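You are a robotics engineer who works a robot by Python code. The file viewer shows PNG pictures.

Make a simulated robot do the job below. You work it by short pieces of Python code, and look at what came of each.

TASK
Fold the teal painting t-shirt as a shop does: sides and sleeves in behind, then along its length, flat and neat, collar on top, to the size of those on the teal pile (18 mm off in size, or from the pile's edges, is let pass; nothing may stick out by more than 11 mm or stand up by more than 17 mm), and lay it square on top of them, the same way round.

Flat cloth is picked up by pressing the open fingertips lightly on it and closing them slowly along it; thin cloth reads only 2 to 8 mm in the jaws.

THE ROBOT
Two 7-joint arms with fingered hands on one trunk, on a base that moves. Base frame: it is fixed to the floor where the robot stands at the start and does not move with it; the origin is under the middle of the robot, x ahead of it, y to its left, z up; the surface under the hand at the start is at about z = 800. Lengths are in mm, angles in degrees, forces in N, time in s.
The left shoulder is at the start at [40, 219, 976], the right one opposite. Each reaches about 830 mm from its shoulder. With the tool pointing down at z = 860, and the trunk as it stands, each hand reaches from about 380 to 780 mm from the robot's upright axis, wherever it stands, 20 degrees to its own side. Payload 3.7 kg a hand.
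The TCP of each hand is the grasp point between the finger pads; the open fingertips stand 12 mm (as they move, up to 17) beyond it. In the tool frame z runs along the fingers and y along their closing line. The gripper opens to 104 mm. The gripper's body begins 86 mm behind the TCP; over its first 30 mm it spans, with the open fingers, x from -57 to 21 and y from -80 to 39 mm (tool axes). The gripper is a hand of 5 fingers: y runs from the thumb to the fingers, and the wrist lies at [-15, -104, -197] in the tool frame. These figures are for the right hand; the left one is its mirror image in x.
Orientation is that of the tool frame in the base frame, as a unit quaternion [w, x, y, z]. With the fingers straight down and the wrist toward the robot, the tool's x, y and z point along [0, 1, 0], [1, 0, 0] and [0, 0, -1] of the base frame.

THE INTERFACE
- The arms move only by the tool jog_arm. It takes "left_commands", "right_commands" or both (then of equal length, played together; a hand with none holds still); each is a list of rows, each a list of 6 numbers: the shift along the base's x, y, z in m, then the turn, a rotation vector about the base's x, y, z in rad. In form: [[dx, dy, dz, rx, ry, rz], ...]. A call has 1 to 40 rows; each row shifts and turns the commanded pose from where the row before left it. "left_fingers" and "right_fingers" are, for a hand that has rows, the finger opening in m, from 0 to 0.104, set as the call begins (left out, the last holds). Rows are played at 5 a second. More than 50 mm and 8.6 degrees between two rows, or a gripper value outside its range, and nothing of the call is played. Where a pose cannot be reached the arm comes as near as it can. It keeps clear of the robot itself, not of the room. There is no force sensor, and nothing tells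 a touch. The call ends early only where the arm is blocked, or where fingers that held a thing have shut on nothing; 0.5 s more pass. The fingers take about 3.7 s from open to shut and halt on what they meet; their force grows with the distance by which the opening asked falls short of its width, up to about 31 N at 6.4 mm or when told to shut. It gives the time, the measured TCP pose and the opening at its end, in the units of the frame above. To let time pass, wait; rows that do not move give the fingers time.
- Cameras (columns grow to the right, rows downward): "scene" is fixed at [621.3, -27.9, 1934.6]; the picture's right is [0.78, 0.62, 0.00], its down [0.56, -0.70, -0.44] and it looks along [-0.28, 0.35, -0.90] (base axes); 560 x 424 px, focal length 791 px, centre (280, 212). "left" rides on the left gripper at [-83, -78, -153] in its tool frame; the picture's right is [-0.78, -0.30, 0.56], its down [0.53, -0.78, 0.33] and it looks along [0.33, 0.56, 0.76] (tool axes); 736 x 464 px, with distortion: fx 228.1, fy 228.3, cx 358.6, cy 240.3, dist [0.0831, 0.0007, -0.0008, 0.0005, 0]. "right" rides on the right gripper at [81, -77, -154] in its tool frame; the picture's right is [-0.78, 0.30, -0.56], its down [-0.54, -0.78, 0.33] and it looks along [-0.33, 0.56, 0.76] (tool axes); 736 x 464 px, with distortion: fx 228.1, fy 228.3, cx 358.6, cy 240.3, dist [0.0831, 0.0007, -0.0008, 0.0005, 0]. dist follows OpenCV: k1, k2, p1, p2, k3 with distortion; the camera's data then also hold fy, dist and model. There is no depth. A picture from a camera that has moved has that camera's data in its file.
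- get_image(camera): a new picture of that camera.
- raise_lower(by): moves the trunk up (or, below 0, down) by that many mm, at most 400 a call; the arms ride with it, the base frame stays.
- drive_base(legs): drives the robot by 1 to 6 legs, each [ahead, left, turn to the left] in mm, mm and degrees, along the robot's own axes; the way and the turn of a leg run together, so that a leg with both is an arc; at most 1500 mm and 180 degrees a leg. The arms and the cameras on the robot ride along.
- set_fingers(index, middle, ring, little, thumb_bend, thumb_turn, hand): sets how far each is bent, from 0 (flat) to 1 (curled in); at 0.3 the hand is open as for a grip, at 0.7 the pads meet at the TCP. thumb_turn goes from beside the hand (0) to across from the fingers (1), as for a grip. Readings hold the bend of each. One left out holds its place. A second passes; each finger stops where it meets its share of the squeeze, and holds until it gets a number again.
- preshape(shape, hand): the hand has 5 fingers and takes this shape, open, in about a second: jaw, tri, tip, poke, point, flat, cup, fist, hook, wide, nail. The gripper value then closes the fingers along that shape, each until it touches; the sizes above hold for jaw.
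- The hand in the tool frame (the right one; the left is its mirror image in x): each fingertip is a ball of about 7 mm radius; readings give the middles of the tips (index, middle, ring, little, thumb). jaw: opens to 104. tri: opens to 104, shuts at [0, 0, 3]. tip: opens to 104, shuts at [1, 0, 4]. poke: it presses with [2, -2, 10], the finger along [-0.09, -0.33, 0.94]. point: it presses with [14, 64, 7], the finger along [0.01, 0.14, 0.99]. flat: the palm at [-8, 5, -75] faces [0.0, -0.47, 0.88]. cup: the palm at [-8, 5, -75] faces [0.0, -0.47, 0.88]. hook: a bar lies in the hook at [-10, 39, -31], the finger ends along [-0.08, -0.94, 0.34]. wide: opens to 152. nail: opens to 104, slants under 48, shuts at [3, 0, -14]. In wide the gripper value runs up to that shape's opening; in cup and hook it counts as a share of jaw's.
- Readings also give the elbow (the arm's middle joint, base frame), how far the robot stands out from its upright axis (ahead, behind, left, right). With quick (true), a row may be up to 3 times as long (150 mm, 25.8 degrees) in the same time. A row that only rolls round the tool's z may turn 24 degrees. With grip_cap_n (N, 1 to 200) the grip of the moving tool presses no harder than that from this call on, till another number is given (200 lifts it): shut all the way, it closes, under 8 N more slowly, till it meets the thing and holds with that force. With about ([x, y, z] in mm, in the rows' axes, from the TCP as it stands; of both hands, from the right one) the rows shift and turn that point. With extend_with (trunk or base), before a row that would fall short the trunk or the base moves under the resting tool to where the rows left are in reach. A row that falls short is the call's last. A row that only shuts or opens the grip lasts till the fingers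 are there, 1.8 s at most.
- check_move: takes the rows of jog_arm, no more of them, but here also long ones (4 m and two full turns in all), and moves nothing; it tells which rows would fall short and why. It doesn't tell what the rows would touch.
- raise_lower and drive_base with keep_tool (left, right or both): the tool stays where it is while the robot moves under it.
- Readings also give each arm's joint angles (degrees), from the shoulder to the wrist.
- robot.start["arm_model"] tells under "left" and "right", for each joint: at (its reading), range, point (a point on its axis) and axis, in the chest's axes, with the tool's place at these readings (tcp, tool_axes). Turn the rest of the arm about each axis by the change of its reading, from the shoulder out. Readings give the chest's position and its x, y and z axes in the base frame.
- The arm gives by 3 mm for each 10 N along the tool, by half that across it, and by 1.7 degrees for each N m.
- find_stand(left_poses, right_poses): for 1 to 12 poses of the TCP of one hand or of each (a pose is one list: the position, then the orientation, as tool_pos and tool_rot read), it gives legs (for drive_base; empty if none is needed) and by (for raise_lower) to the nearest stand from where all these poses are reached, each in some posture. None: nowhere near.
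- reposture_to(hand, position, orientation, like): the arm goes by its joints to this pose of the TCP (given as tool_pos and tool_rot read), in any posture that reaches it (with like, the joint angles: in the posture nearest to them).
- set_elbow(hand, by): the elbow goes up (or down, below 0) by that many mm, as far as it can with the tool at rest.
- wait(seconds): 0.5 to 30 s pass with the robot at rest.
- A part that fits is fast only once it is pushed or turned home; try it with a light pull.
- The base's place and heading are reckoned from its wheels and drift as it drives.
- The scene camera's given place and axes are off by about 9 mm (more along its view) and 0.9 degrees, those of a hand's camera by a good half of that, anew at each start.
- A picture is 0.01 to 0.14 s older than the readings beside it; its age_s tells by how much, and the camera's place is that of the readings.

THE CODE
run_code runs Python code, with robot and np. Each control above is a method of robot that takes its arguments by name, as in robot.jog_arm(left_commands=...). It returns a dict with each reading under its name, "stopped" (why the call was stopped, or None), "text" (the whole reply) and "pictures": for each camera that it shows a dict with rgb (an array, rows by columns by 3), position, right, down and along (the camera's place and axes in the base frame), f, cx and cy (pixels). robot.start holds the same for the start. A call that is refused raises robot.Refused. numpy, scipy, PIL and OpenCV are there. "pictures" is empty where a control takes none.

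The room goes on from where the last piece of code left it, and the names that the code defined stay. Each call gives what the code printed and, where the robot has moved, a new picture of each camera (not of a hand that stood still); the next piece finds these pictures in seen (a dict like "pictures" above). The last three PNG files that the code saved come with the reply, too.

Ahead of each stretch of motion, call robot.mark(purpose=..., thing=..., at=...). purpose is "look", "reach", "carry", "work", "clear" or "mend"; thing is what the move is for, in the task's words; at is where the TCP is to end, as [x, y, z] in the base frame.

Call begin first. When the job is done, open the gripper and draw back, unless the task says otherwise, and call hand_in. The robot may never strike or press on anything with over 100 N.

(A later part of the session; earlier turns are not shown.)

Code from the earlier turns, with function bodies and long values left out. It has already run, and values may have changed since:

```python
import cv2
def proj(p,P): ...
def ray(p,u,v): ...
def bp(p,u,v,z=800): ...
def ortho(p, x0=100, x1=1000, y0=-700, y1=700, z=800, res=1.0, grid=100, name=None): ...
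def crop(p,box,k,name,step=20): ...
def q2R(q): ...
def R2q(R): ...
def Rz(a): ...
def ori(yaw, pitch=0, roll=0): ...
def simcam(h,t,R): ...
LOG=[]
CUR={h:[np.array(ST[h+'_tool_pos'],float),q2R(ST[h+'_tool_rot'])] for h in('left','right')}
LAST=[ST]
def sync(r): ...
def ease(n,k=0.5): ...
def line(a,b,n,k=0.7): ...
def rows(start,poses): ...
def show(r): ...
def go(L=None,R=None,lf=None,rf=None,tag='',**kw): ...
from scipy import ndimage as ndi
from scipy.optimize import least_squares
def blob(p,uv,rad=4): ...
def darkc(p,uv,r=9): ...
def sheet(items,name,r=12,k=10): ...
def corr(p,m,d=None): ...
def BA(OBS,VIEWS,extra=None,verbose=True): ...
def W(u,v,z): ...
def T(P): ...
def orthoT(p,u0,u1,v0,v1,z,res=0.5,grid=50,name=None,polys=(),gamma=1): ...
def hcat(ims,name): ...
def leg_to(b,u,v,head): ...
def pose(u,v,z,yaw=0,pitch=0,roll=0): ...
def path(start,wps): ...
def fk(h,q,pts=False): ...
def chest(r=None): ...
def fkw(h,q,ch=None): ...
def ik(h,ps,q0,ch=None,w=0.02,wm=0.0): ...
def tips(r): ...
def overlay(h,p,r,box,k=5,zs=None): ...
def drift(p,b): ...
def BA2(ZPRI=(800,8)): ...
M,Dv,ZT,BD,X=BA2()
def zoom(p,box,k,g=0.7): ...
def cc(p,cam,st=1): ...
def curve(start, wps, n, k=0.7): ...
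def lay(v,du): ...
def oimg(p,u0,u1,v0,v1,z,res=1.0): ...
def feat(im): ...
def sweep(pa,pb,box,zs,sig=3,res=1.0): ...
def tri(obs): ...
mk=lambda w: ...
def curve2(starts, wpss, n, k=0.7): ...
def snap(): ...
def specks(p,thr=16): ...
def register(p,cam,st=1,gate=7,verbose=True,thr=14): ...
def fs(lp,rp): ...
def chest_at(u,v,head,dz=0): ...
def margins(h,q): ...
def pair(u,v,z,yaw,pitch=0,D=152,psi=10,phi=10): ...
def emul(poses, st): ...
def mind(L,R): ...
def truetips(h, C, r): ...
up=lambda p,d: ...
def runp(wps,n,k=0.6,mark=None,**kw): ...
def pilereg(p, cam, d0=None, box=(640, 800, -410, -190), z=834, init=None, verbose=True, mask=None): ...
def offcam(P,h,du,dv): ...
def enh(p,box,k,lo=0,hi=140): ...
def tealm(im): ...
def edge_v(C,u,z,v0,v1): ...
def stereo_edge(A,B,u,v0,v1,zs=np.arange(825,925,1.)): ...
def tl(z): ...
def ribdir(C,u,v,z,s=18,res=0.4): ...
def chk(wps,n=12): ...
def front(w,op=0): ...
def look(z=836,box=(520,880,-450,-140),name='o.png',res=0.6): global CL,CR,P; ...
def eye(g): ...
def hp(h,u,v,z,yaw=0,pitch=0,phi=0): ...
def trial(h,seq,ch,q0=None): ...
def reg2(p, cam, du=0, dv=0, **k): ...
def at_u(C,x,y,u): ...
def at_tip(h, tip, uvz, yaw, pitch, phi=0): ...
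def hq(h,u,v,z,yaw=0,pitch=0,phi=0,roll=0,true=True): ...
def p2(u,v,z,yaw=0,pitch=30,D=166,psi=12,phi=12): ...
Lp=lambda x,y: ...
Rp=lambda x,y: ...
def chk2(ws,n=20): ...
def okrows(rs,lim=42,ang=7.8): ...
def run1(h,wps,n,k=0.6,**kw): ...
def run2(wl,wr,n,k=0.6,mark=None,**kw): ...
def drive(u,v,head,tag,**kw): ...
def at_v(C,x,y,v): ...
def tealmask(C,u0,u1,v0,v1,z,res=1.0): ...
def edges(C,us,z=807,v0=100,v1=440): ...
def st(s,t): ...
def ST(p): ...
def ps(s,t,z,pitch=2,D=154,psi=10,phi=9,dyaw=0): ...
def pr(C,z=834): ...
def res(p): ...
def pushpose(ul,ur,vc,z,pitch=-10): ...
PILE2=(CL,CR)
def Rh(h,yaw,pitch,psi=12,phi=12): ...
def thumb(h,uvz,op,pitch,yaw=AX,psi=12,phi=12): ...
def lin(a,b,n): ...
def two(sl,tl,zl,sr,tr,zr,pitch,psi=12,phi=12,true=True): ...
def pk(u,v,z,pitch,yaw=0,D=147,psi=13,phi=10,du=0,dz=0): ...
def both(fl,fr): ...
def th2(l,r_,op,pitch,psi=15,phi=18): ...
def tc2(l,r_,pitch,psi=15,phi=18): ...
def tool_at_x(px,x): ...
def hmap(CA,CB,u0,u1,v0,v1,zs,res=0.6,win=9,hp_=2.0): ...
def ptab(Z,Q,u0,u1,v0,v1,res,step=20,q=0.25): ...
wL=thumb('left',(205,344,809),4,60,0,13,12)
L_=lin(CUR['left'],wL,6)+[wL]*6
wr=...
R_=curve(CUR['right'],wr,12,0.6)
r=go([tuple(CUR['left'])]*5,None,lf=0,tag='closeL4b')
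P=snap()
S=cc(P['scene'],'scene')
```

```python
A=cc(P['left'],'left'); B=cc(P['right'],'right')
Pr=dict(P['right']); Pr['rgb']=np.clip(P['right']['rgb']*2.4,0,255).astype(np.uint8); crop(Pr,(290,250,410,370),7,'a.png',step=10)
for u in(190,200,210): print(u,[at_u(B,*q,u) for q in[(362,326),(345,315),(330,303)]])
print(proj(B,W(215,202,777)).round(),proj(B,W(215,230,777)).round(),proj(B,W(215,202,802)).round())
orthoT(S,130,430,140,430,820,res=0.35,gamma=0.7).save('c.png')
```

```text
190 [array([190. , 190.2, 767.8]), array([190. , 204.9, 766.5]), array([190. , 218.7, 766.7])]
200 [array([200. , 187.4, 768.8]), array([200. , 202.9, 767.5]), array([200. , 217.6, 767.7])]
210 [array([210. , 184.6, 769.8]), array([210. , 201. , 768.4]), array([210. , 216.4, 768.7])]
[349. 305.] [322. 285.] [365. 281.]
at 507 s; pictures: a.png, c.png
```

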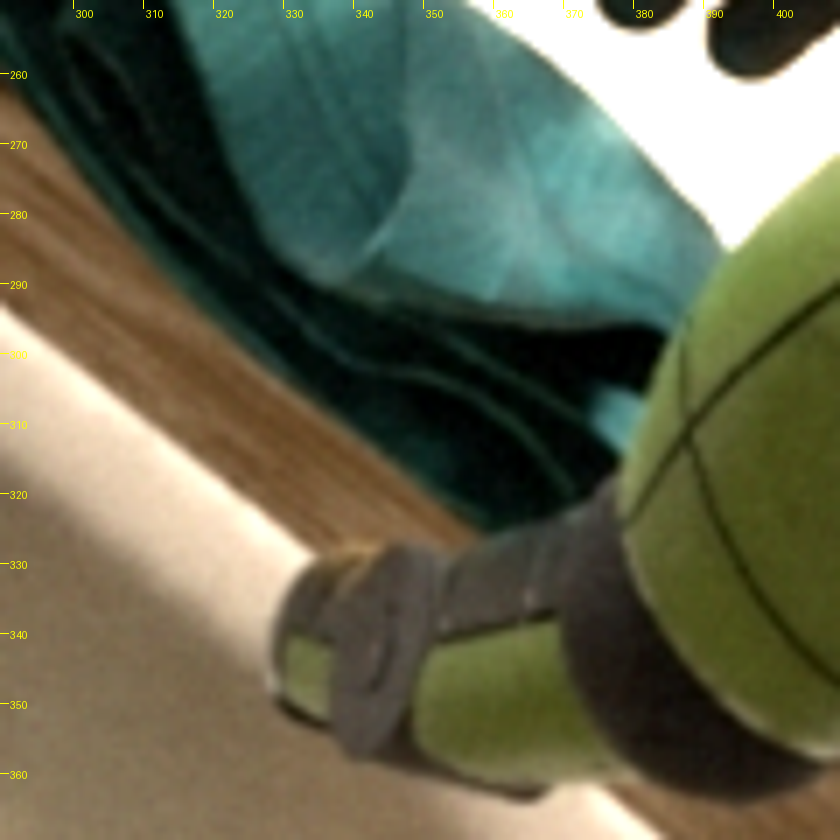

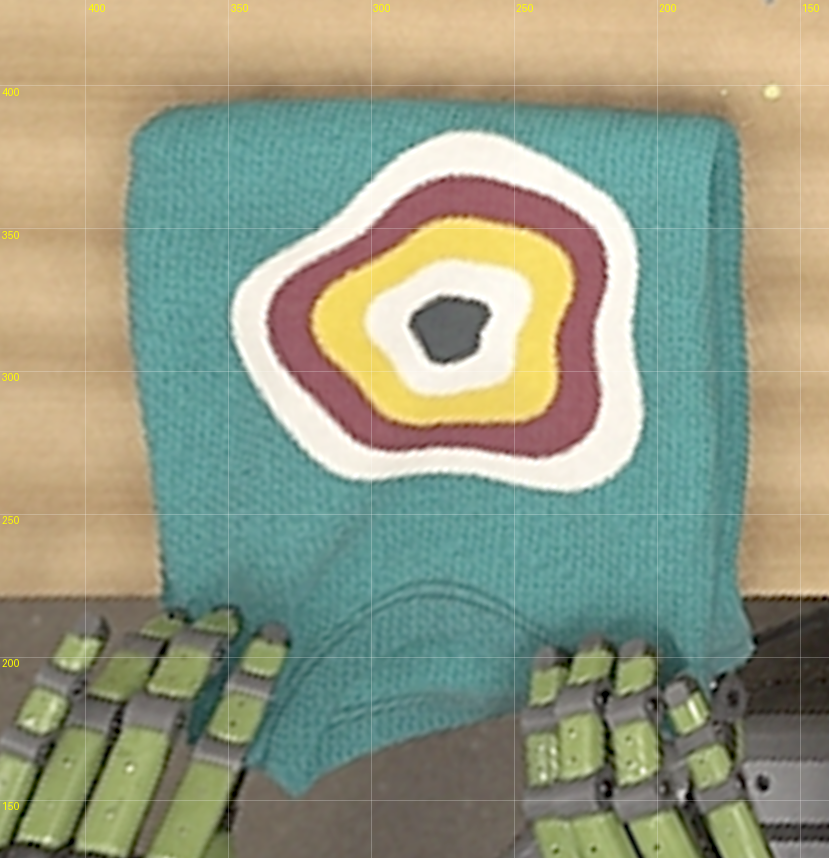

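```python
f=lambda u,z,p: thumb('right',(u,201,z),72,p,0,13,12)
wr=[f(208,752,78),f(226,754,78),f(215,762,76),f(206,772,73),f(201,784,70),f(200,798,66)]
r=run1('right',wr,14,mark=('reach','open end of the teal t-shirt'),tag='scoopR5')
P=snap(); S=cc(P['scene'],'scene')
hcat([enh(P['left'],(470,120,650,290),5,0,80),enh(P['right'],(250,230,420,400),5,0,80)],'a.png')
```

```text
t 510.4 stopped None base [-350.7, 207.9, 14.1] chest [-348.5, 203.9, 1036.5]
  left [118.3, 382.0, 819.9] [0.327, 0.648, 0.585, 0.362] w 0.0 j [73.7, 39.2, -116.1, 122.6, -43.0, -78.3, 108.7] elb [-173.1, 667.1, 956.0]
  right [155.8, 256.1, 837.9] [0.304, 0.394, 0.752, 0.433] w 73.3 j [67.6, 43.5, -109.0, 122.2, -50.9, -74.5, 106.0] elb [8.0, -143.1, 938.0]
   err left [-0.2 -0.4  1.3]   err right [-1.9  0.1 -0.2]
left tcp [207.2 342.  819.9] bend [0.7, 0.71, 0.72, 0.48, 0.61, 1.0] 
   tool [[-6.5, 1.8, 4.1], [12.5, 0.9, 5.0], [27.8, -0.1, 0.4], [43.3, 37.5, -11.9], [0.0, -17.7, 1.7]] 
   lowest z [811.7 812.1 815.  854.7 797. ]
right tcp [213.1 210.8 837.9] bend [0.43, 0.42, 0.43, 0.43, 0.42, 0.99] 
   tool [[6.4, 41.9, 4.2], [-10.9, 42.8, 3.7], [-26.7, 43.3, 0.4], [-42.3, 43.6, -12.4], [0.1, -42.8, 3.2]] 
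   lowest z [865.6 868.6 872.4 880.1 791.4]
at 510 s; pictures: scene, right, a.png
```

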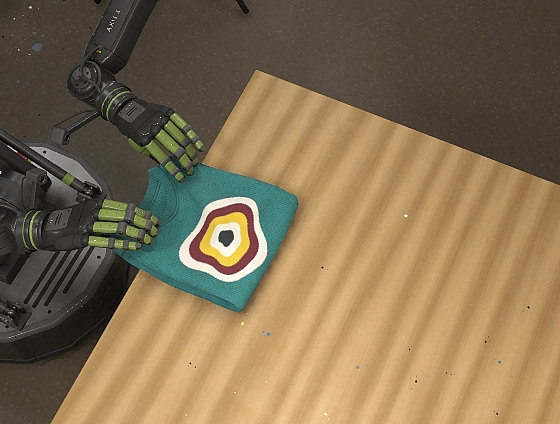

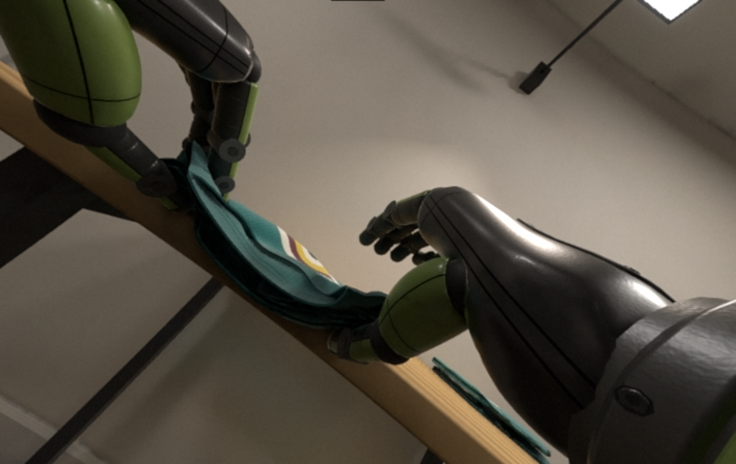

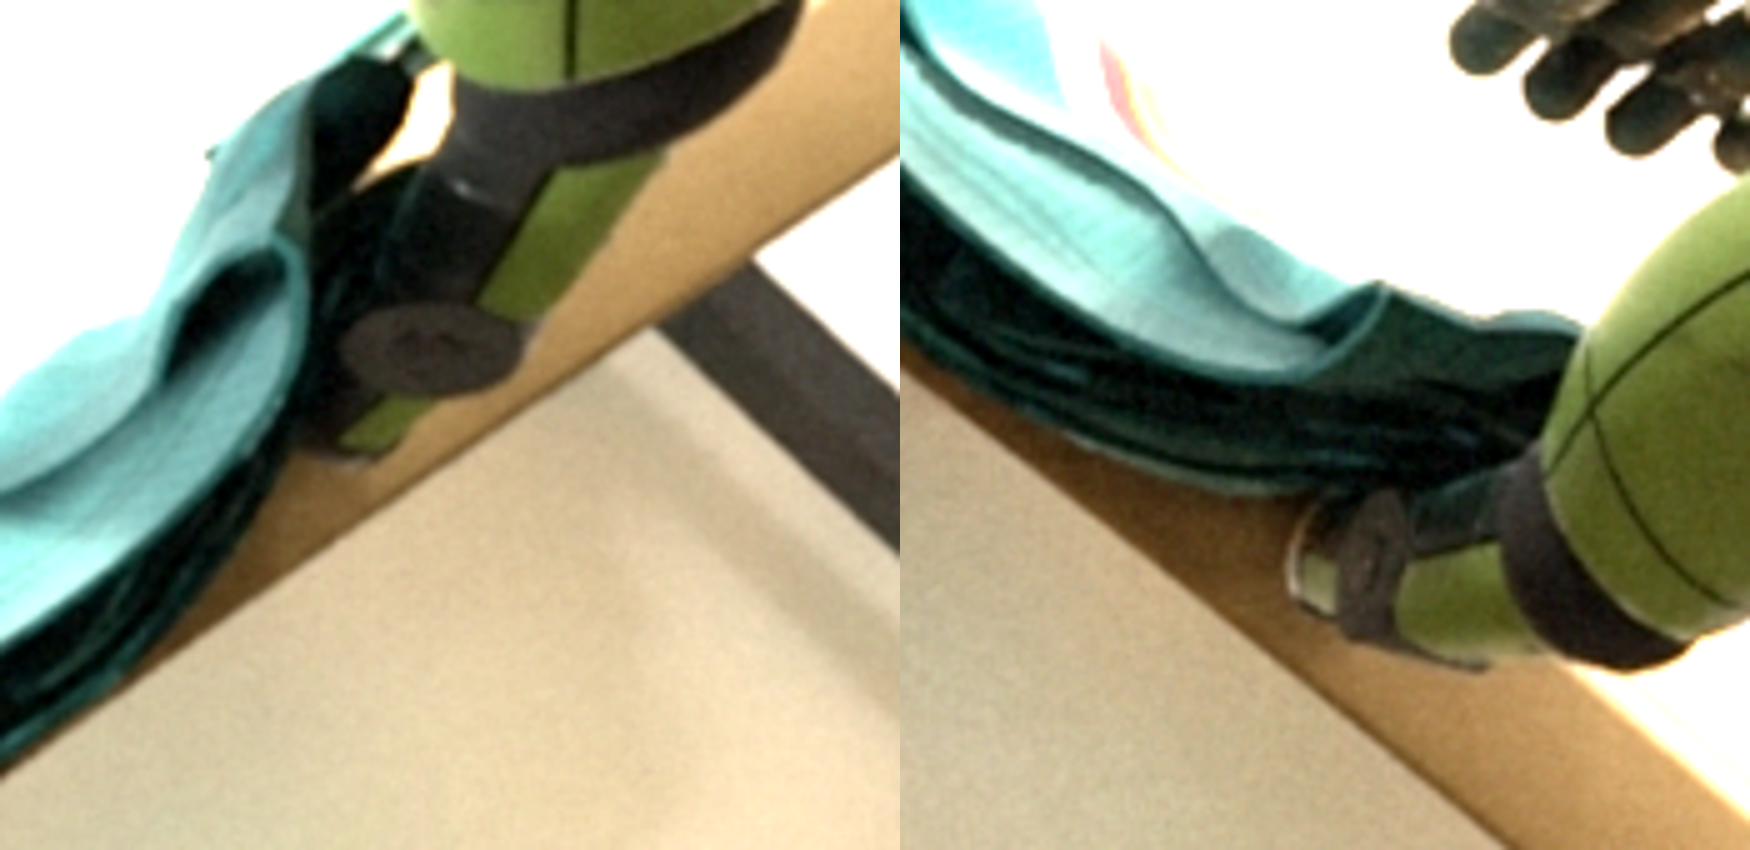

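```python
wR=(W(211,202,825),Rh('right',0,60,13,12))
R_=lin(CUR['right'],wR,7)+[wR]*9
robot.mark(purpose='reach',thing='open end of the teal t-shirt',at=wR[0].round().tolist())
r=go(None,R_,rf=0,tag='closeR5'); tips(r)
P=snap(); S=cc(P['scene'],'scene')
hcat([enh(P['left'],(290,130,620,380),2.8,0,90),enh(P['right'],(120,110,450,360),2.8,0,90)],'a.png')
orthoT(S,130,430,140,430,820,res=0.35,gamma=0.7).save('c.png')
```

```text
t 513.8 stopped None base [-350.7, 207.9, 14.1] chest [-348.6, 203.9, 1036.6]
  left [118.3, 382.0, 819.9] [0.327, 0.648, 0.585, 0.362] w 0.0 j [73.7, 39.2, -116.1, 122.6, -43.0, -78.3, 108.7] elb [-173.1, 667.1, 956.0]
  right [153.9, 247.3, 825.2] [0.274, 0.413, 0.77, 0.402] w 0.0 j [68.8, 45.3, -109.5, 124.2, -44.8, -72.8, 105.8] elb [6.2, -150.9, 945.2]
   err left [-0.2 -0.4  1.3]   err right [-2.   0.3  0.2]
left tcp [207.2 342.  819.9] bend [0.7, 0.71, 0.72, 0.48, 0.61, 1.0] 
   tool [[-6.5, 1.8, 4.1], [12.5, 0.9, 5.0], [27.8, -0.1, 0.4], [43.3, 37.5, -11.9], [-0.3, -17.0, 3.0]] 
   lowest z [811.7 812.1 815.  854.7 796.9]
right tcp [209.2 202.7 825.2] bend [0.7, 0.71, 0.72, 0.45, 0.66, 1.0] 
   tool [[6.9, 3.2, 3.8], [-10.5, 1.8, 5.1], [-26.7, -0.4, 0.4], [-42.8, 41.2, -11.5], [1.3, -14.2, 2.7]] 
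   lowest z [818.3 818.  820.1 862.9 804.7]
at 514 s; pictures: scene, right, a.png, c.png
```

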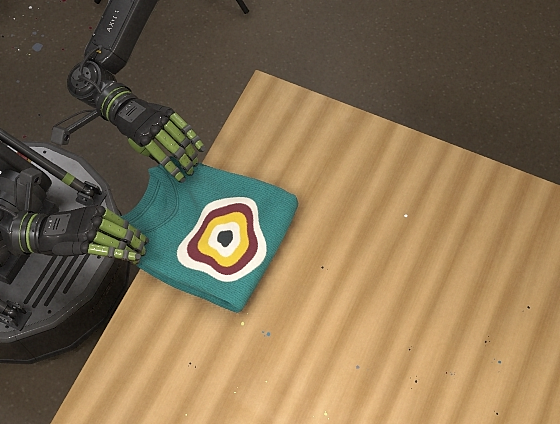

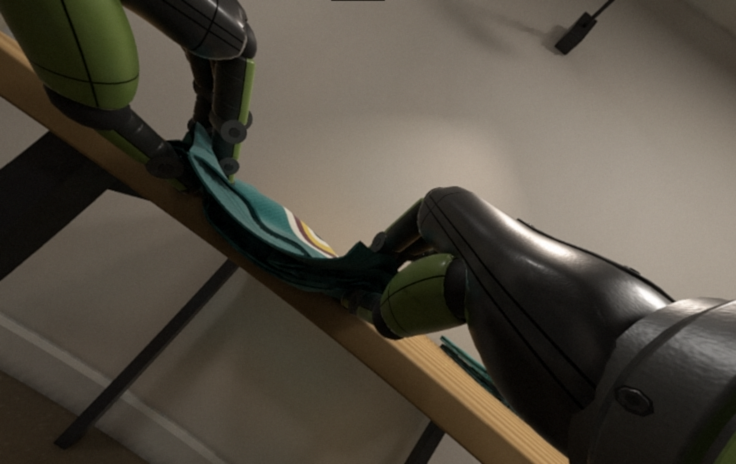

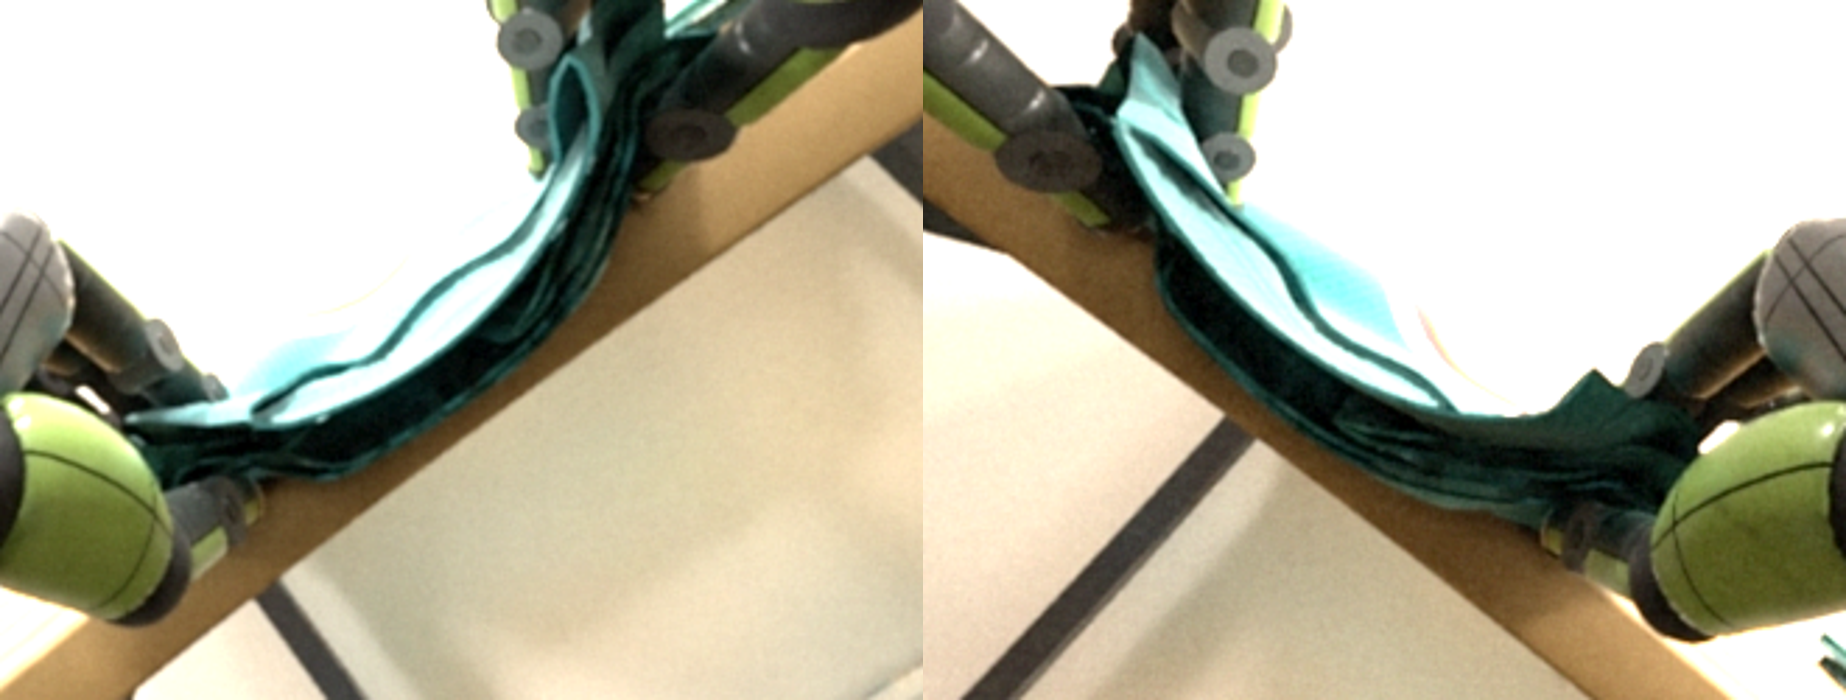

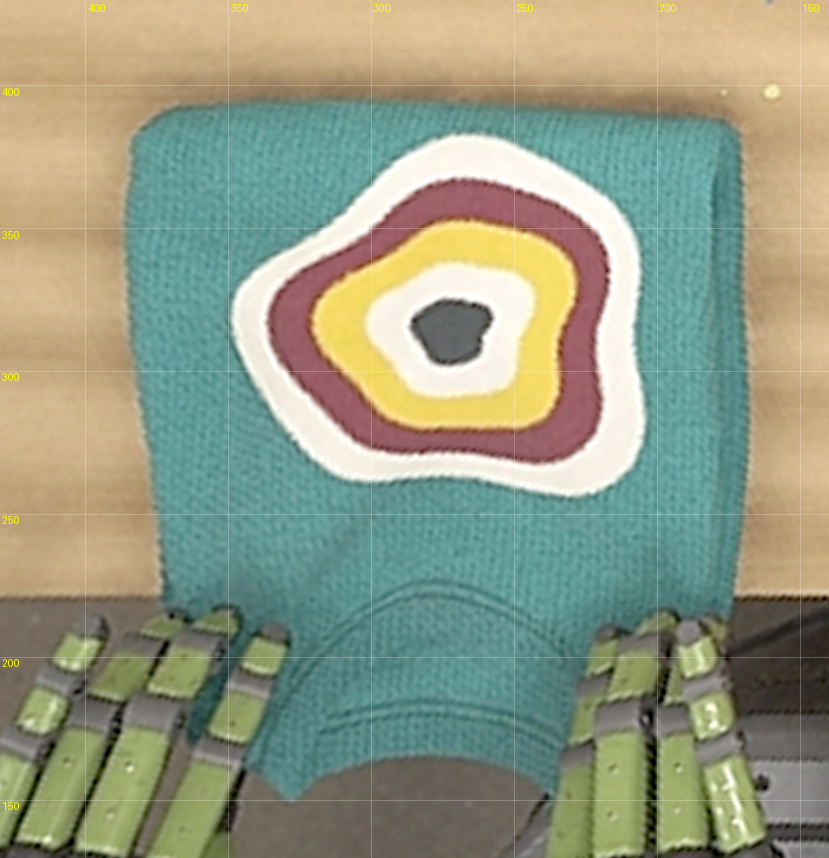

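```python
print(LOG[-1][0], LAST[0]['t'], T(CUR['left'][0]).round(1), T(CUR['right'][0]).round(1))
P=snap(); S=cc(P['scene'],'scene')
edges(S,[230,260,290,320,350,375],z=818)
for v in (365,330,275,220,190):
    m=tealmask(S,350,420,v-1,v+1,818)[:,0]; i=np.where(m)[0]; print('fold at v',v,420-i[0] if len(i) else None)
for h in('left','right'):
    t=np.array(LAST[0][h+'_tool_pos']); F=t+np.array(LAST[0][h+'_fingertips'])@q2R(LAST[0][h+'_tool_rot']).T
    print(h,[T(x).round().tolist() for x in F],[proj(S,x).round(1).tolist() for x in F[:4]])
crop(P['scene'],(100,130,230,290),7,'a.png',step=10)
hcat([orthoT(PILE2[0],500,870,-450,-150,834,res=0.5,gamma=0.7),orthoT(PILE2[1],500,870,-450,-150,834,res=0.5,gamma=0.7)],'b.png')
```

```text
closeR5 513.8 [207.5 342.4 818.6] [211. 202. 825.]
230 left 374 right 173 w 201
260 left 377 right 170 w 207
290 left 382 right 169 w 213
320 left 385 right 171 w 214
350 left 387 right 171 w 216
375 left 385 right 172 w 213
fold at v 365 392
fold at v 330 394
fold at v 275 393
fold at v 220 391
fold at v 190 388
left [[210.0, 335.0, 819.0], [215.0, 353.0, 819.0], [216.0, 368.0, 822.0], [228.0, 377.0, 862.0], [201.0, 345.0, 804.0]] [[183.1, 179.9], [191.7, 172.1], [196.2, 163.5], [203.7, 149.1]]
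right [[212.0, 211.0, 825.0], [217.0, 194.0, 825.0], [217.0, 177.0, 827.0], [232.0, 169.0, 870.0], [204.0, 201.0, 812.0]] [[145.8, 243.4], [143.6, 254.0], [137.7, 262.8], [139.4, 260.1]]
at 514 s; pictures: a.png, b.png
```

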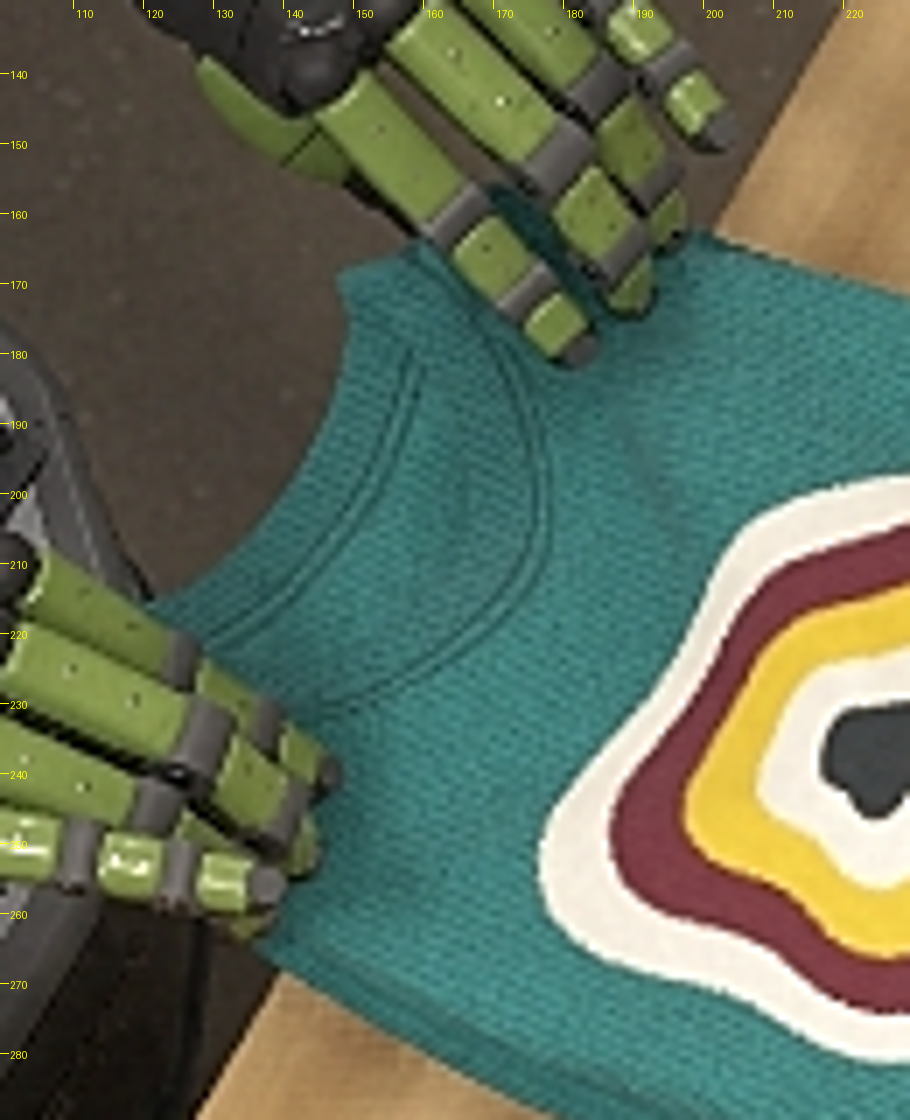

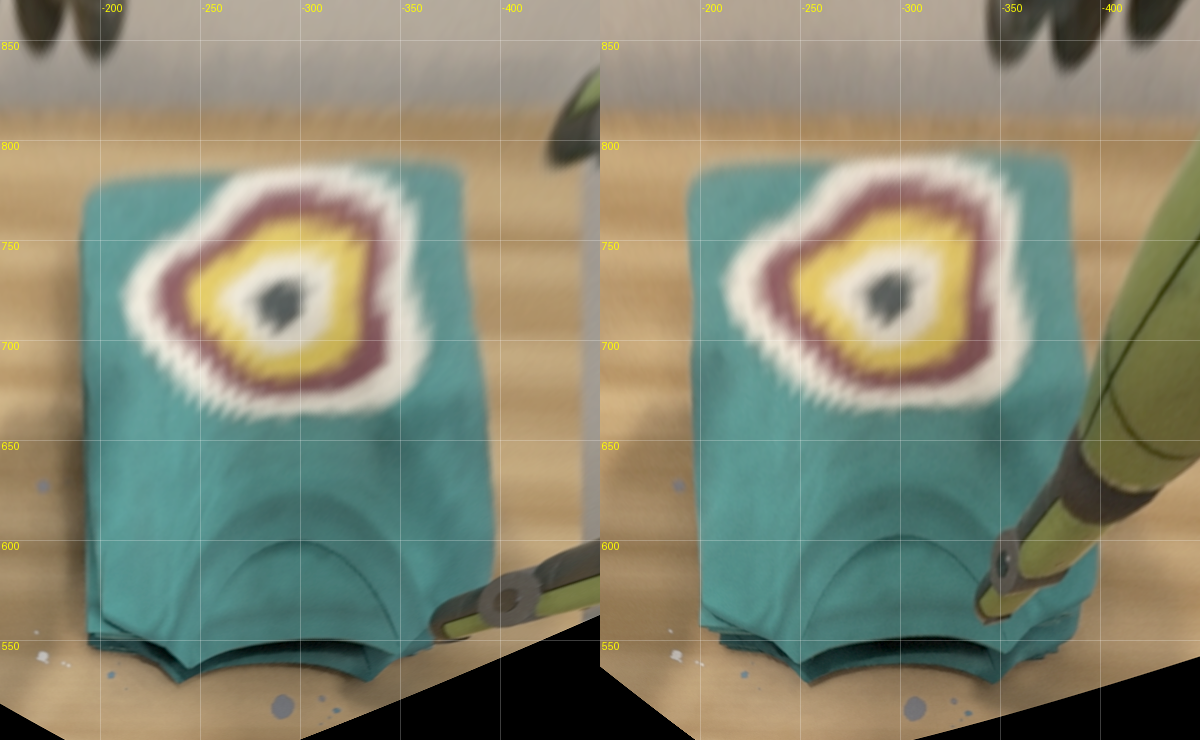

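```python
def pt(u,v,z,pitch,yaw=0,D=141,du=-4,psi=13,phi=12):
    # told poses; du: left minus right along the packet
    out=pair(u,v,z,yaw,pitch,D=D,psi=psi,phi=phi); e=np.array([np.cos(np.radians(yaw)),np.sin(np.radians(yaw))])
    a=np.radians(min(90,max(0,(60-pitch)/35*90)))   # the length difference turns upright as the packet hangs
    return [(p+W(*(s*du/2*np.cos(a)*e),-s*du/2*np.sin(a)),Rm) for (p,Rm),s in zip(out,(1,-1))]
for Bs in [(20,-180,-6),(40,-170,-8)]:
    ch=chest_at(*Bs,dz=60); print(Bs)
    for i,h in enumerate(('left','right')):
        trial(h,[w[i] for w in [pt(790,-303,1060,24,1.5),pt(740,-303,990,32,1.5),pt(640,-303,910,48,1.5),pt(604,-303,858,56,1.5),pt(540,-303,865,56,1.5)]],ch)
```

```text
(20, -180, -6)
left  err 0.1 q [ 98.  -1. -55.  31.  46. -55.  24.] min margin 22.0 elbow [ 393.  -21. 1090.] wrist [ 627. -159. 1199.]
left  err 0.0 q [ 80.  13. -58.  72.  26. -60.  46.] min margin 36.0 elbow [398.  57. 991.] wrist [ 559. -159. 1106.]
left  err 0.0 q [ 57.  22. -62. 105. -10. -65.  63.] min margin 39.0 elbow [352. 107. 882.] wrist [ 434. -160.  972.]
left  err 0.0 q [ 47.  24. -68. 108. -32. -63.  73.] min margin 36.0 elbow [318. 119. 839.] wrist [ 391. -160.  891.]
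left  err 0.0 q [ 43.  24. -70. 120. -35. -73.  69.] min margin 24.0 elbow [303. 123. 824.] wrist [ 327. -160.  898.]
right  err 7.4 q [101.   0. -24.   8.  52. -53. -23.] min margin 6.0 elbow [ 344. -430. 1116.] wrist [ 627. -454. 1192.]
right  err 0.0 q [ 69.  13. -23.  65.  42. -59.  -4.] min margin 36.0 elbow [ 327. -498.  941.] wrist [ 568. -456. 1102.]
right  err 0.0 q [ 35.  19. -16. 102.  33. -45.  -2.] min margin 42.0 elbow [ 215. -522.  799.] wrist [ 445. -456.  970.]
right  err 0.0 q [ 20.  22. -16. 107.  32. -28.  -6.] min margin 37.0 elbow [ 147. -527.  763.] wrist [ 403. -457.  890.]
right  err 0.0 q [ 10.  23. -11. 121.  29. -33.  -4.] min margin 23.0 elbow [  96. -529.  749.] wrist [ 339. -457.  897.]
(40, -170, -8)
left  err 0.0 q [ 97.   7. -62.  46.  47. -60.  35.] min margin 30.0 elbow [ 425.   18. 1081.] wrist [ 627. -159. 1199.]
left  err 0.0 q [ 83.  19. -65.  79.  28. -63.  54.] min margin 42.0 elbow [ 425.   81. 1005.] wrist [ 559. -159. 1106.]
left  err 0.0 q [ 64.  26. -71. 110.  -9. -72.  72.] min margin 34.0 elbow [392. 124. 911.] wrist [ 434. -160.  972.]
left  err 0.0 q [ 54.  27. -79. 112. -30. -73.  80.] min margin 32.0 elbow [366. 131. 870.] wrist [ 391. -160.  891.]
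left  err 0.0 q [ 51.  26. -81. 123. -34. -83.  76.] min margin 21.0 elbow [357. 129. 855.] wrist [ 327. -160.  898.]
right  err 0.2 q [ 98.   2. -30.  17.  56. -57. -18.] min margin 15.0 elbow [ 359. -439. 1097.] wrist [ 635. -455. 1195.]
right  err 0.0 q [ 69.  16. -29.  69.  46. -58.  -0.] min margin 39.0 elbow [ 330. -511.  940.] wrist [ 568. -456. 1102.]
right  err 0.0 q [ 35.  23. -20. 105.  34. -44.   3.] min margin 39.0 elbow [ 216. -537.  805.] wrist [ 445. -456.  970.]
right  err 0.0 q [ 20.  25. -19. 109.  31. -27.  -1.] min margin 35.0 elbow [ 148. -537.  769.] wrist [ 403. -457.  890.]
right  err 0.0 q [  9.  27. -13. 123.  28. -31.   1.] min margin 21.0 elbow [  95. -541.  757.] wrist [ 339. -457.  897.]
at 514 s; pictures: none, as the robot has not moved
```

```python
ws=[pt(214,273,852,57,0,140),pt(250,274,920,48,0,141),pt(320,275,985,36,0,141),pt(382,276,1024,25,0,141)]
r=run2([w[0] for w in ws],[w[1] for w in ws],18,mark=('carry','folded teal t-shirt'),tag='lift6')
P=snap(); S=cc(P['scene'],'scene')
hcat([enh(P['left'],(200,60,680,440),1.9,0,150),enh(P['right'],(56,60,536,440),1.9,0,150)],'a.png')
enh(P['scene'],(150,90,390,370),3.5,0,200).save('c.png')
```

```text
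t 517.9 stopped None base [-350.7, 207.9, 14.1] chest [-347.2, 204.3, 1036.1]
  left [286.6, 428.5, 1025.3] [0.188, 0.7, 0.679, 0.115] w 0.0 j [115.9, 28.1, -107.7, 81.3, 69.3, -38.9, 57.6] elb [-142.0, 619.2, 1158.1]
  right [319.6, 292.5, 1022.3] [0.066, 0.49, 0.844, 0.207] w 0.0 j [111.7, 31.1, -101.2, 82.5, 66.8, -42.6, 54.5] elb [33.9, -77.0, 1137.1]
   err left [-0.2 -0.1 -0.7]   err right [-1.3  0.7  0.3]
left tcp [ 381.8  346.4 1025.3] bend [0.71, 0.71, 0.72, 0.48, 0.61, 1.0] 
   tool [[-6.5, 1.0, 4.0], [12.5, 0.9, 5.0], [27.8, -0.1, 0.4], [43.3, 37.5, -11.9], [-0.3, -18.0, 1.6]] 
   lowest z [1015.7 1013.  1015.3 1040.7 1009.3]
right tcp [ 380.9  206.5 1022.3] bend [0.7, 0.71, 0.72, 0.45, 0.66, 1.0] 
   tool [[6.9, 3.2, 3.8], [-10.5, 1.8, 5.1], [-26.7, -0.4, 0.4], [-43.1, 39.9, -12.2], [1.3, -14.2, 2.7]] 
   lowest z [1013.8 1010.5 1012.3 1038.9 1007.1]
at 519 s; pictures: scene, right, left, a.png, c.png
```

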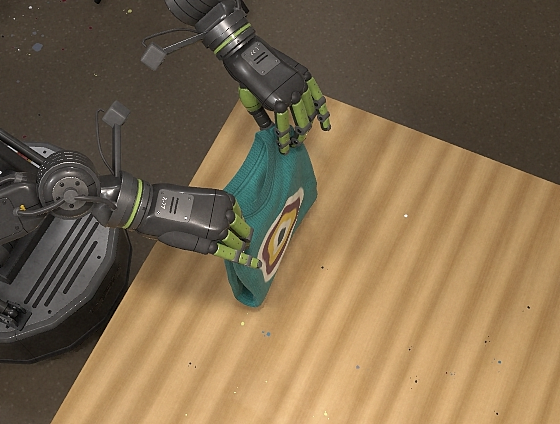

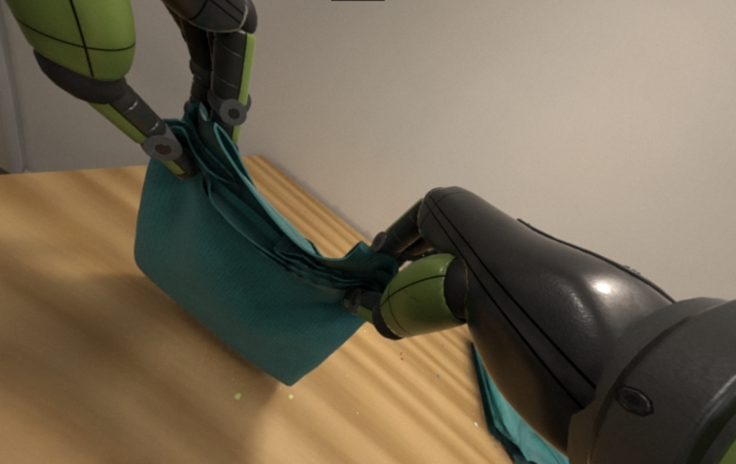

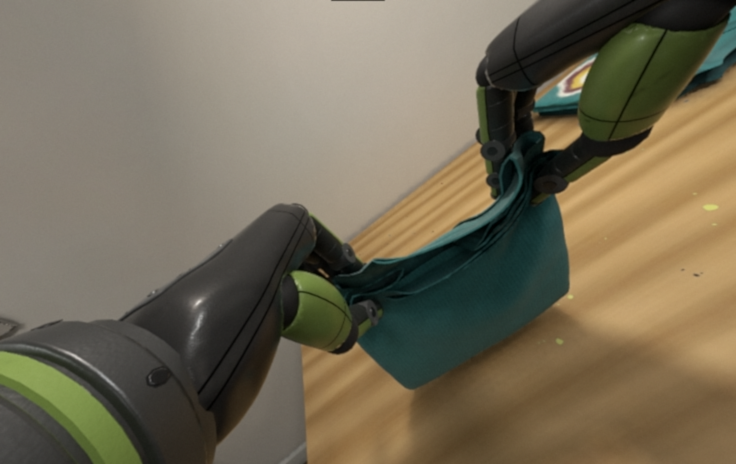

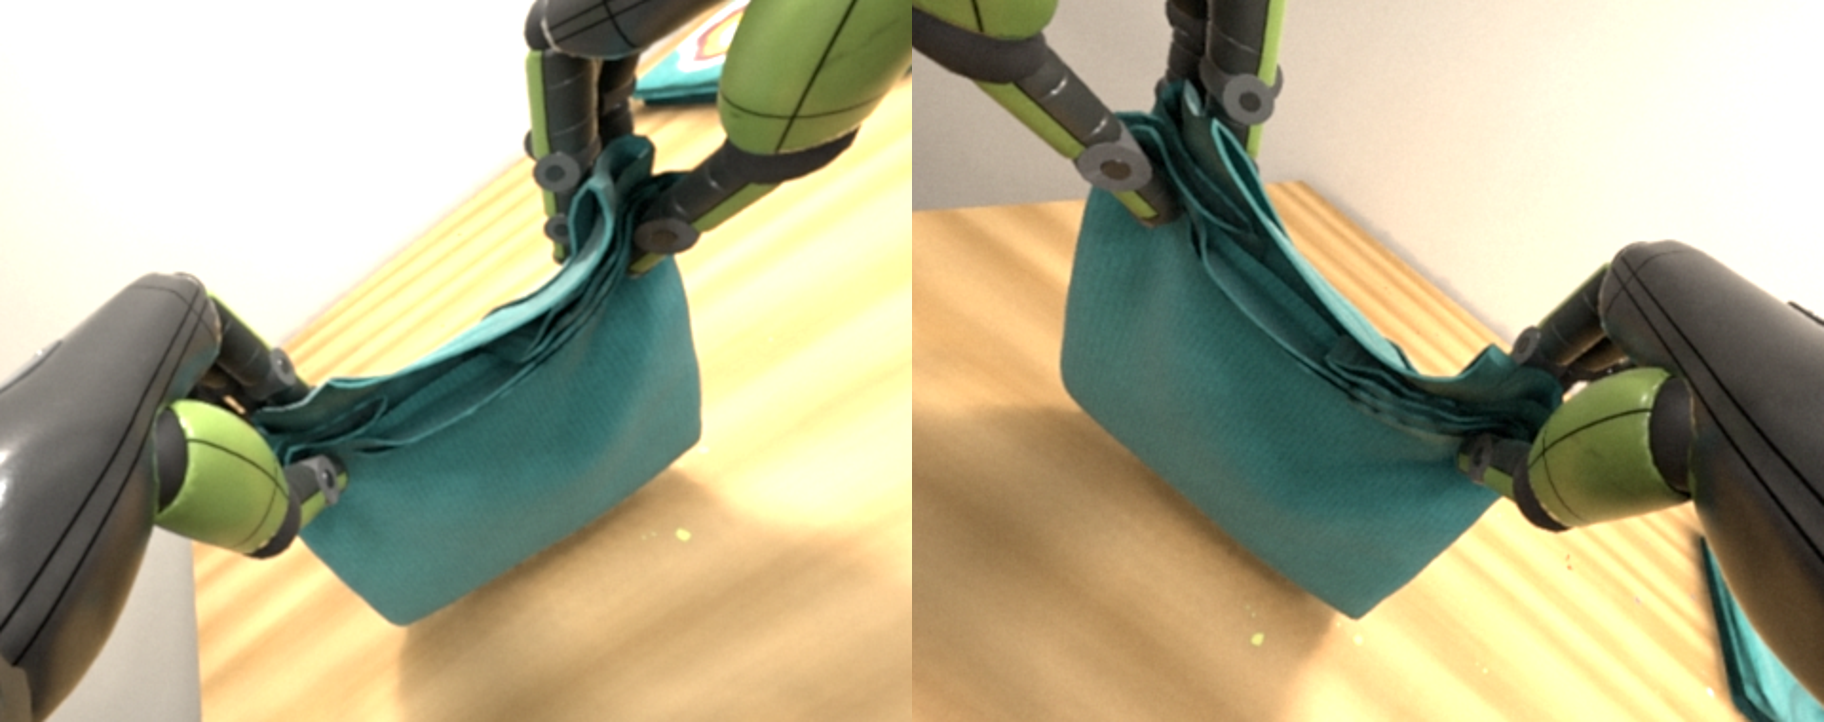

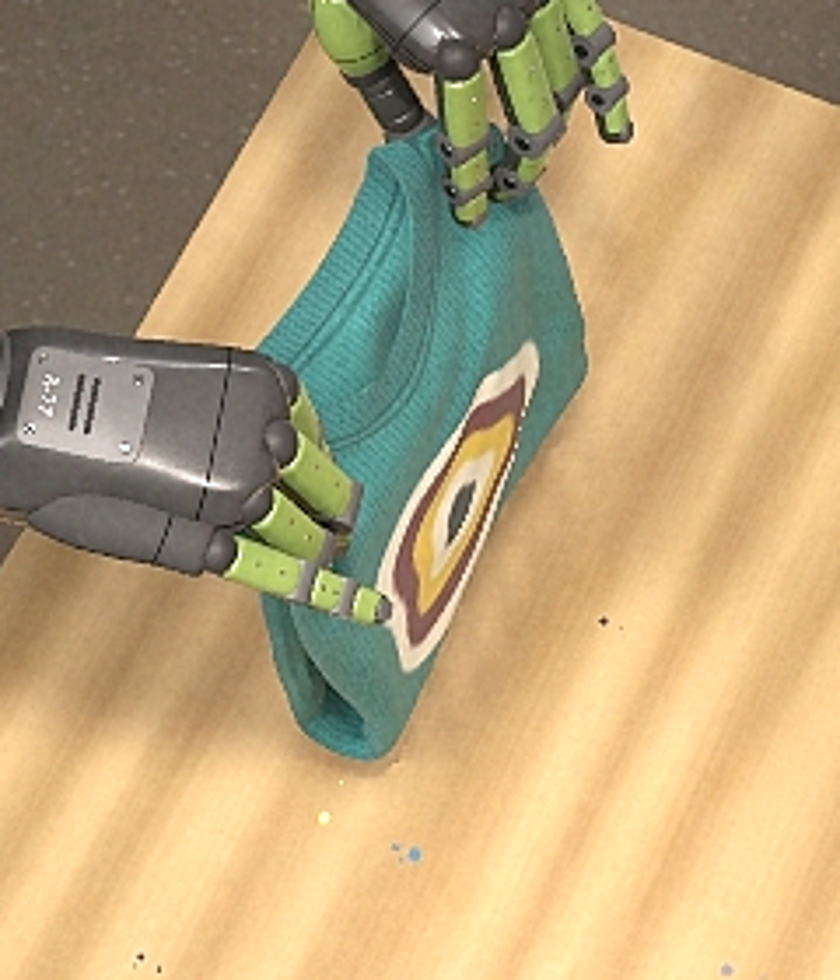

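```python
A=cc(P['left'],'left'); B=cc(P['right'],'right')
print('near R',tri([(A,(569,290)),(B,(290,386))]),tri([(S,(237,300)),(B,(290,386))]),tri([(S,(237,300)),(A,(569,290))]))
print('near L',tri([(A,(411,389)),(B,(136,265))]))
for z in (825,835,845): print(z,'right end near/mid/far',[T(bp(S,*q,z)).round().tolist() for q in [(236,299),(248,306),(261,305)]],'left far',T(bp(S,317,196,z)).round())
```

```text
near R (array([378. , 180.6, 852.9]), [array([-0.1, -0.1]), array([-0.1,  0.1])]) (array([381.1, 179.9, 847.7]), [array([-0.2,  0.1]), array([-0.1, -0.3])]) (array([380.8, 179.2, 848.6]), [array([-0.6,  0.2]), array([-1.3, -0.1])])
near L (array([386.6, 388.3, 856.4]), [array([-0.3, -0.7]), array([-0.9,  0.5])])
825 right end near/mid/far [[375.0, 188.0, 825.0], [395.0, 186.0, 825.0], [412.0, 195.0, 825.0]] left far [415. 394. 825.]
835 right end near/mid/far [[377.0, 185.0, 835.0], [397.0, 183.0, 835.0], [414.0, 192.0, 835.0]] left far [416. 389. 835.]
845 right end near/mid/far [[379.0, 182.0, 845.0], [399.0, 179.0, 845.0], [415.0, 189.0, 845.0]] left far [418. 384. 845.]
at 519 s; pictures: none, as the robot has not moved
```

```python
robot.mark(purpose='carry',thing='folded teal t-shirt',at=W(712,-345,1072).round().tolist())
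r=robot.raise_lower(by=50); LOG.append(('raise2',r)); LAST[0]=r; sync(r); show(r)
r=drive(42,-168,-8,'drive14'); tips(r)
P=snap()
hcat([enh(P['left'],(0,0,736,464),1.2,0,170),enh(P['right'],(0,0,736,464),1.2,0,170)],'a.png')
CL=reg2(P['left'],'left',-1,7); CR=reg2(P['right'],'right',-1,7)
```

```text
t 520.3 stopped None base [-350.7, 207.9, 14.1] chest [-346.3, 204.4, 1085.5]
  left [287.1, 428.6, 1074.4] [0.187, 0.701, 0.679, 0.111] w 0.0 j [116.2, 27.9, -108.1, 80.9, 70.6, -38.7, 57.0] elb [-142.2, 618.0, 1207.9]
  right [319.5, 292.5, 1070.9] [0.066, 0.491, 0.843, 0.207] w 0.0 j [112.4, 31.1, -102.2, 82.7, 67.0, -42.2, 55.1] elb [33.1, -77.0, 1189.0]
t 524.0 stopped None base [84.5, -157.0, 6.7] chest [87.3, -156.5, 1085.3]
  left [744.6, -18.1, 1076.1] [0.193, 0.744, 0.632, 0.099] w 0.0 j [116.4, 27.9, -108.0, 80.9, 70.7, -39.0, 56.8] elb [345.1, 225.1, 1209.0]
  right [758.8, -157.7, 1072.4] [0.081, 0.545, 0.809, 0.203] w 0.0 j [112.4, 31.1, -102.1, 82.7, 67.1, -42.2, 55.0] elb [426.9, -486.8, 1189.0]
[ 718. -198. 1076.] [ 698. -337. 1072.]
left tcp [ 718.1 -197.7 1076.1] bend [0.71, 0.71, 0.72, 0.48, 0.61, 1.0] 
   tool [[-6.5, 1.0, 4.0], [11.4, 0.2, 4.7], [27.8, -0.1, 0.4], [43.3, 37.5, -11.9], [-0.1, -18.4, 1.5]] 
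   lowest z [1066.5 1063.8 1066.  1091.2 1060.2]
right tcp [ 698.1 -336.6 1072.4] bend [0.7, 0.71, 0.72, 0.45, 0.66, 1.0] 
   tool [[5.9, 3.0, 4.2], [-10.5, 1.8, 5.1], [-26.7, -0.4, 0.4], [-43.1, 39.9, -12.2], [0.2, -14.4, 2.7]] 
   lowest z [1063.4 1060.6 1062.5 1089.2 1057. ]
left 0 d(uvz) [0. 0. 0.] rot [0. 0. 0.] rms None
right 2 d(uvz) [-4.7 -3.9 -1. ] rot [-0.23  0.1   0.01] rms 0.12
at 527 s; pictures: scene, right, left, a.png
```

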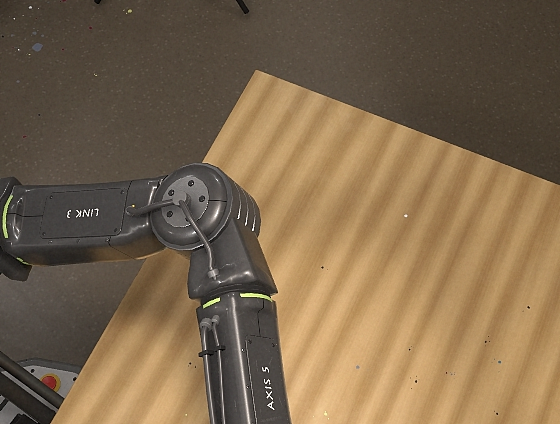

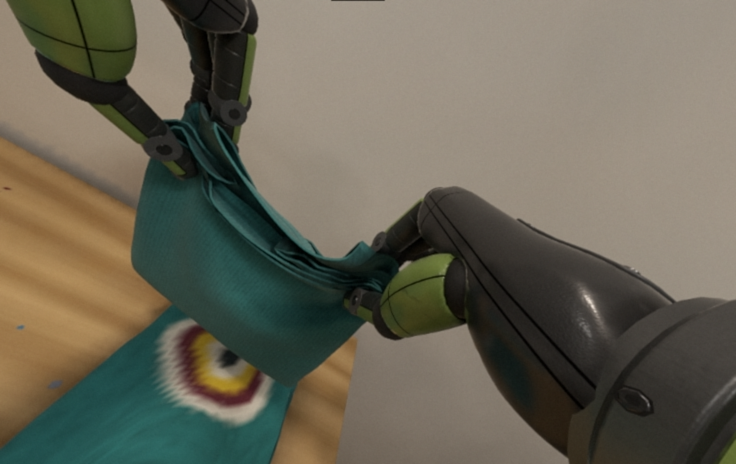

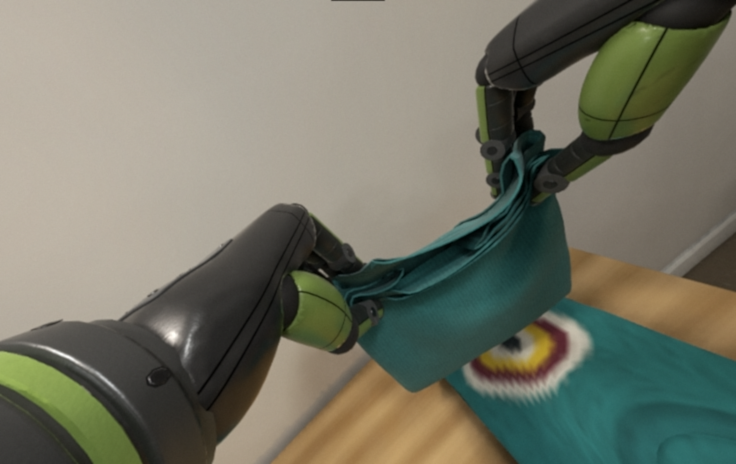

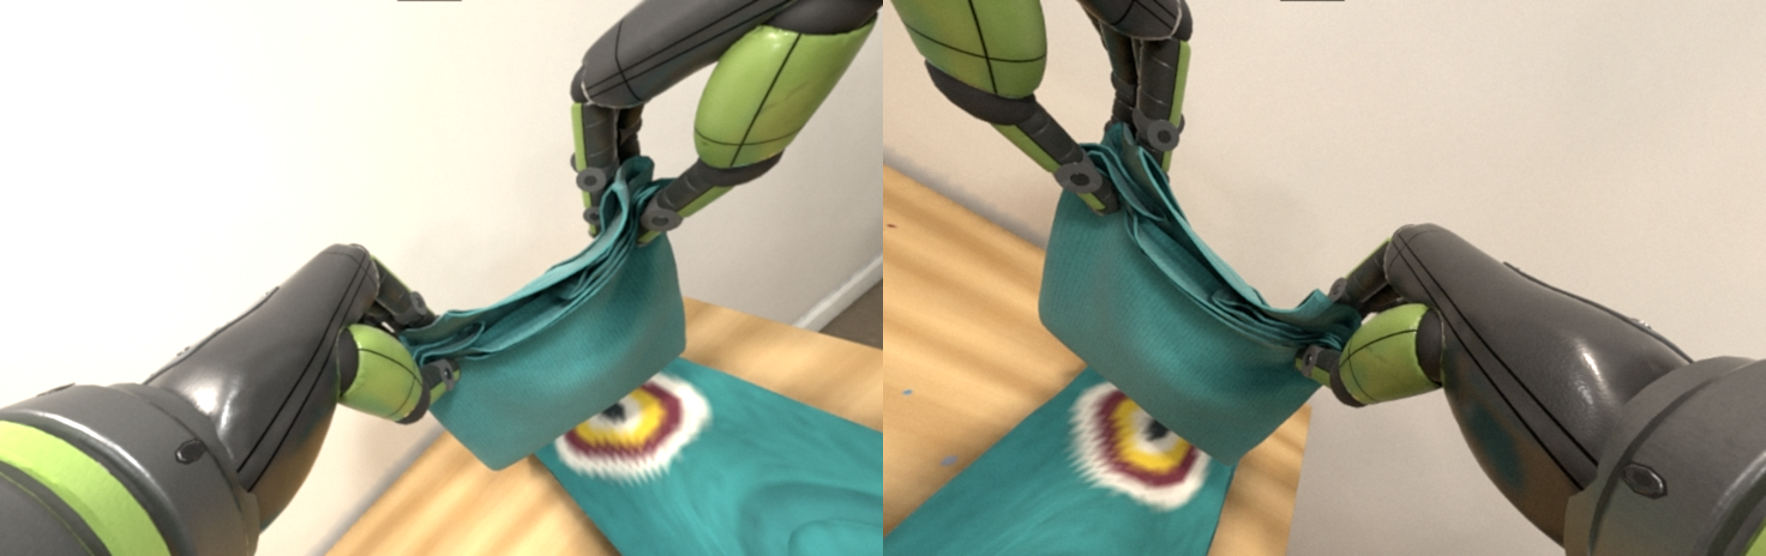

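```python
A=corr(P['left'],M['left']); B=corr(P['right'],M['right'])
hcat([orthoT(A,560,830,-430,-160,834,res=0.5,gamma=0.7),orthoT(B,560,830,-430,-160,834,res=0.5,gamma=0.7),orthoT(PILE2[0],560,830,-430,-160,834,res=0.5,gamma=0.7)],'a.png')
def prr(C,z=834):
    im=oimg(C,640,830,-390,-200,z,0.5); return cv2.GaussianBlur(im[...,0]/(im[...,1]+10),(0,0),1.5),im
ref,imr=prr(PILE2[0])
def match(C,umax,z=834):
    b,im=prr(C,z); m=(imr[...,0]>115); m[:95]=0; m[:,:15]=0; m=ndi.binary_dilation(ndi.binary_fill_holes(m),iterations=10); m[:int((830-umax)*2)]=0
    ys,xs=np.where(m)
    def res_(p):
        c,s=np.cos(p[2]),np.sin(p[2]); x=xs-184;y=ys-222
        return (ndi.map_coordinates(b,[222+s*x+c*y+p[1],184+c*x-s*y+p[0]],order=1)*p[3]+p[4]-ref[ys,xs])[::3]
    best=min((least_squares(res_,[dx,dy,0,1,0],loss='soft_l1',f_scale=0.1) for dx in(0,12) for dy in(-10,0)),key=lambda s:s.cost)
    return round(-best.x[1]/2,1),round(-best.x[0]/2,1),round(-np.degrees(best.x[2]),1),round(best.cost,1)
for z in(832,834,836): print(z,match(A,712,z),match(B,712,z))
print('fold',tri([(A,(570,290)),(B,(291,386))]),tri([(A,(413,391)),(B,(133,262))]))
```

```text
832 (np.float64(6.7), np.float64(0.1), np.float64(-1.1), np.float64(7.7)) (np.float64(7.1), np.float64(1.6), np.float64(-1.0), np.float64(10.2))
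834 (np.float64(6.2), np.float64(0.4), np.float64(-1.4), np.float64(8.5)) (np.float64(6.4), np.float64(1.8), np.float64(-1.1), np.float64(9.7))
836 (np.float64(5.7), np.float64(1.1), np.float64(-1.8), np.float64(8.5)) (np.float64(5.8), np.float64(2.0), np.float64(-1.2), np.float64(9.5))
fold (array([ 696.2, -363.1,  897.9]), [array([-0.7, -0.6]), array([-0.5,  0.7])]) (array([ 720.8, -158.8,  919.7]), [array([-1. , -2.1]), array([-2.7,  1.3])])
at 527 s; pictures: a.png
```

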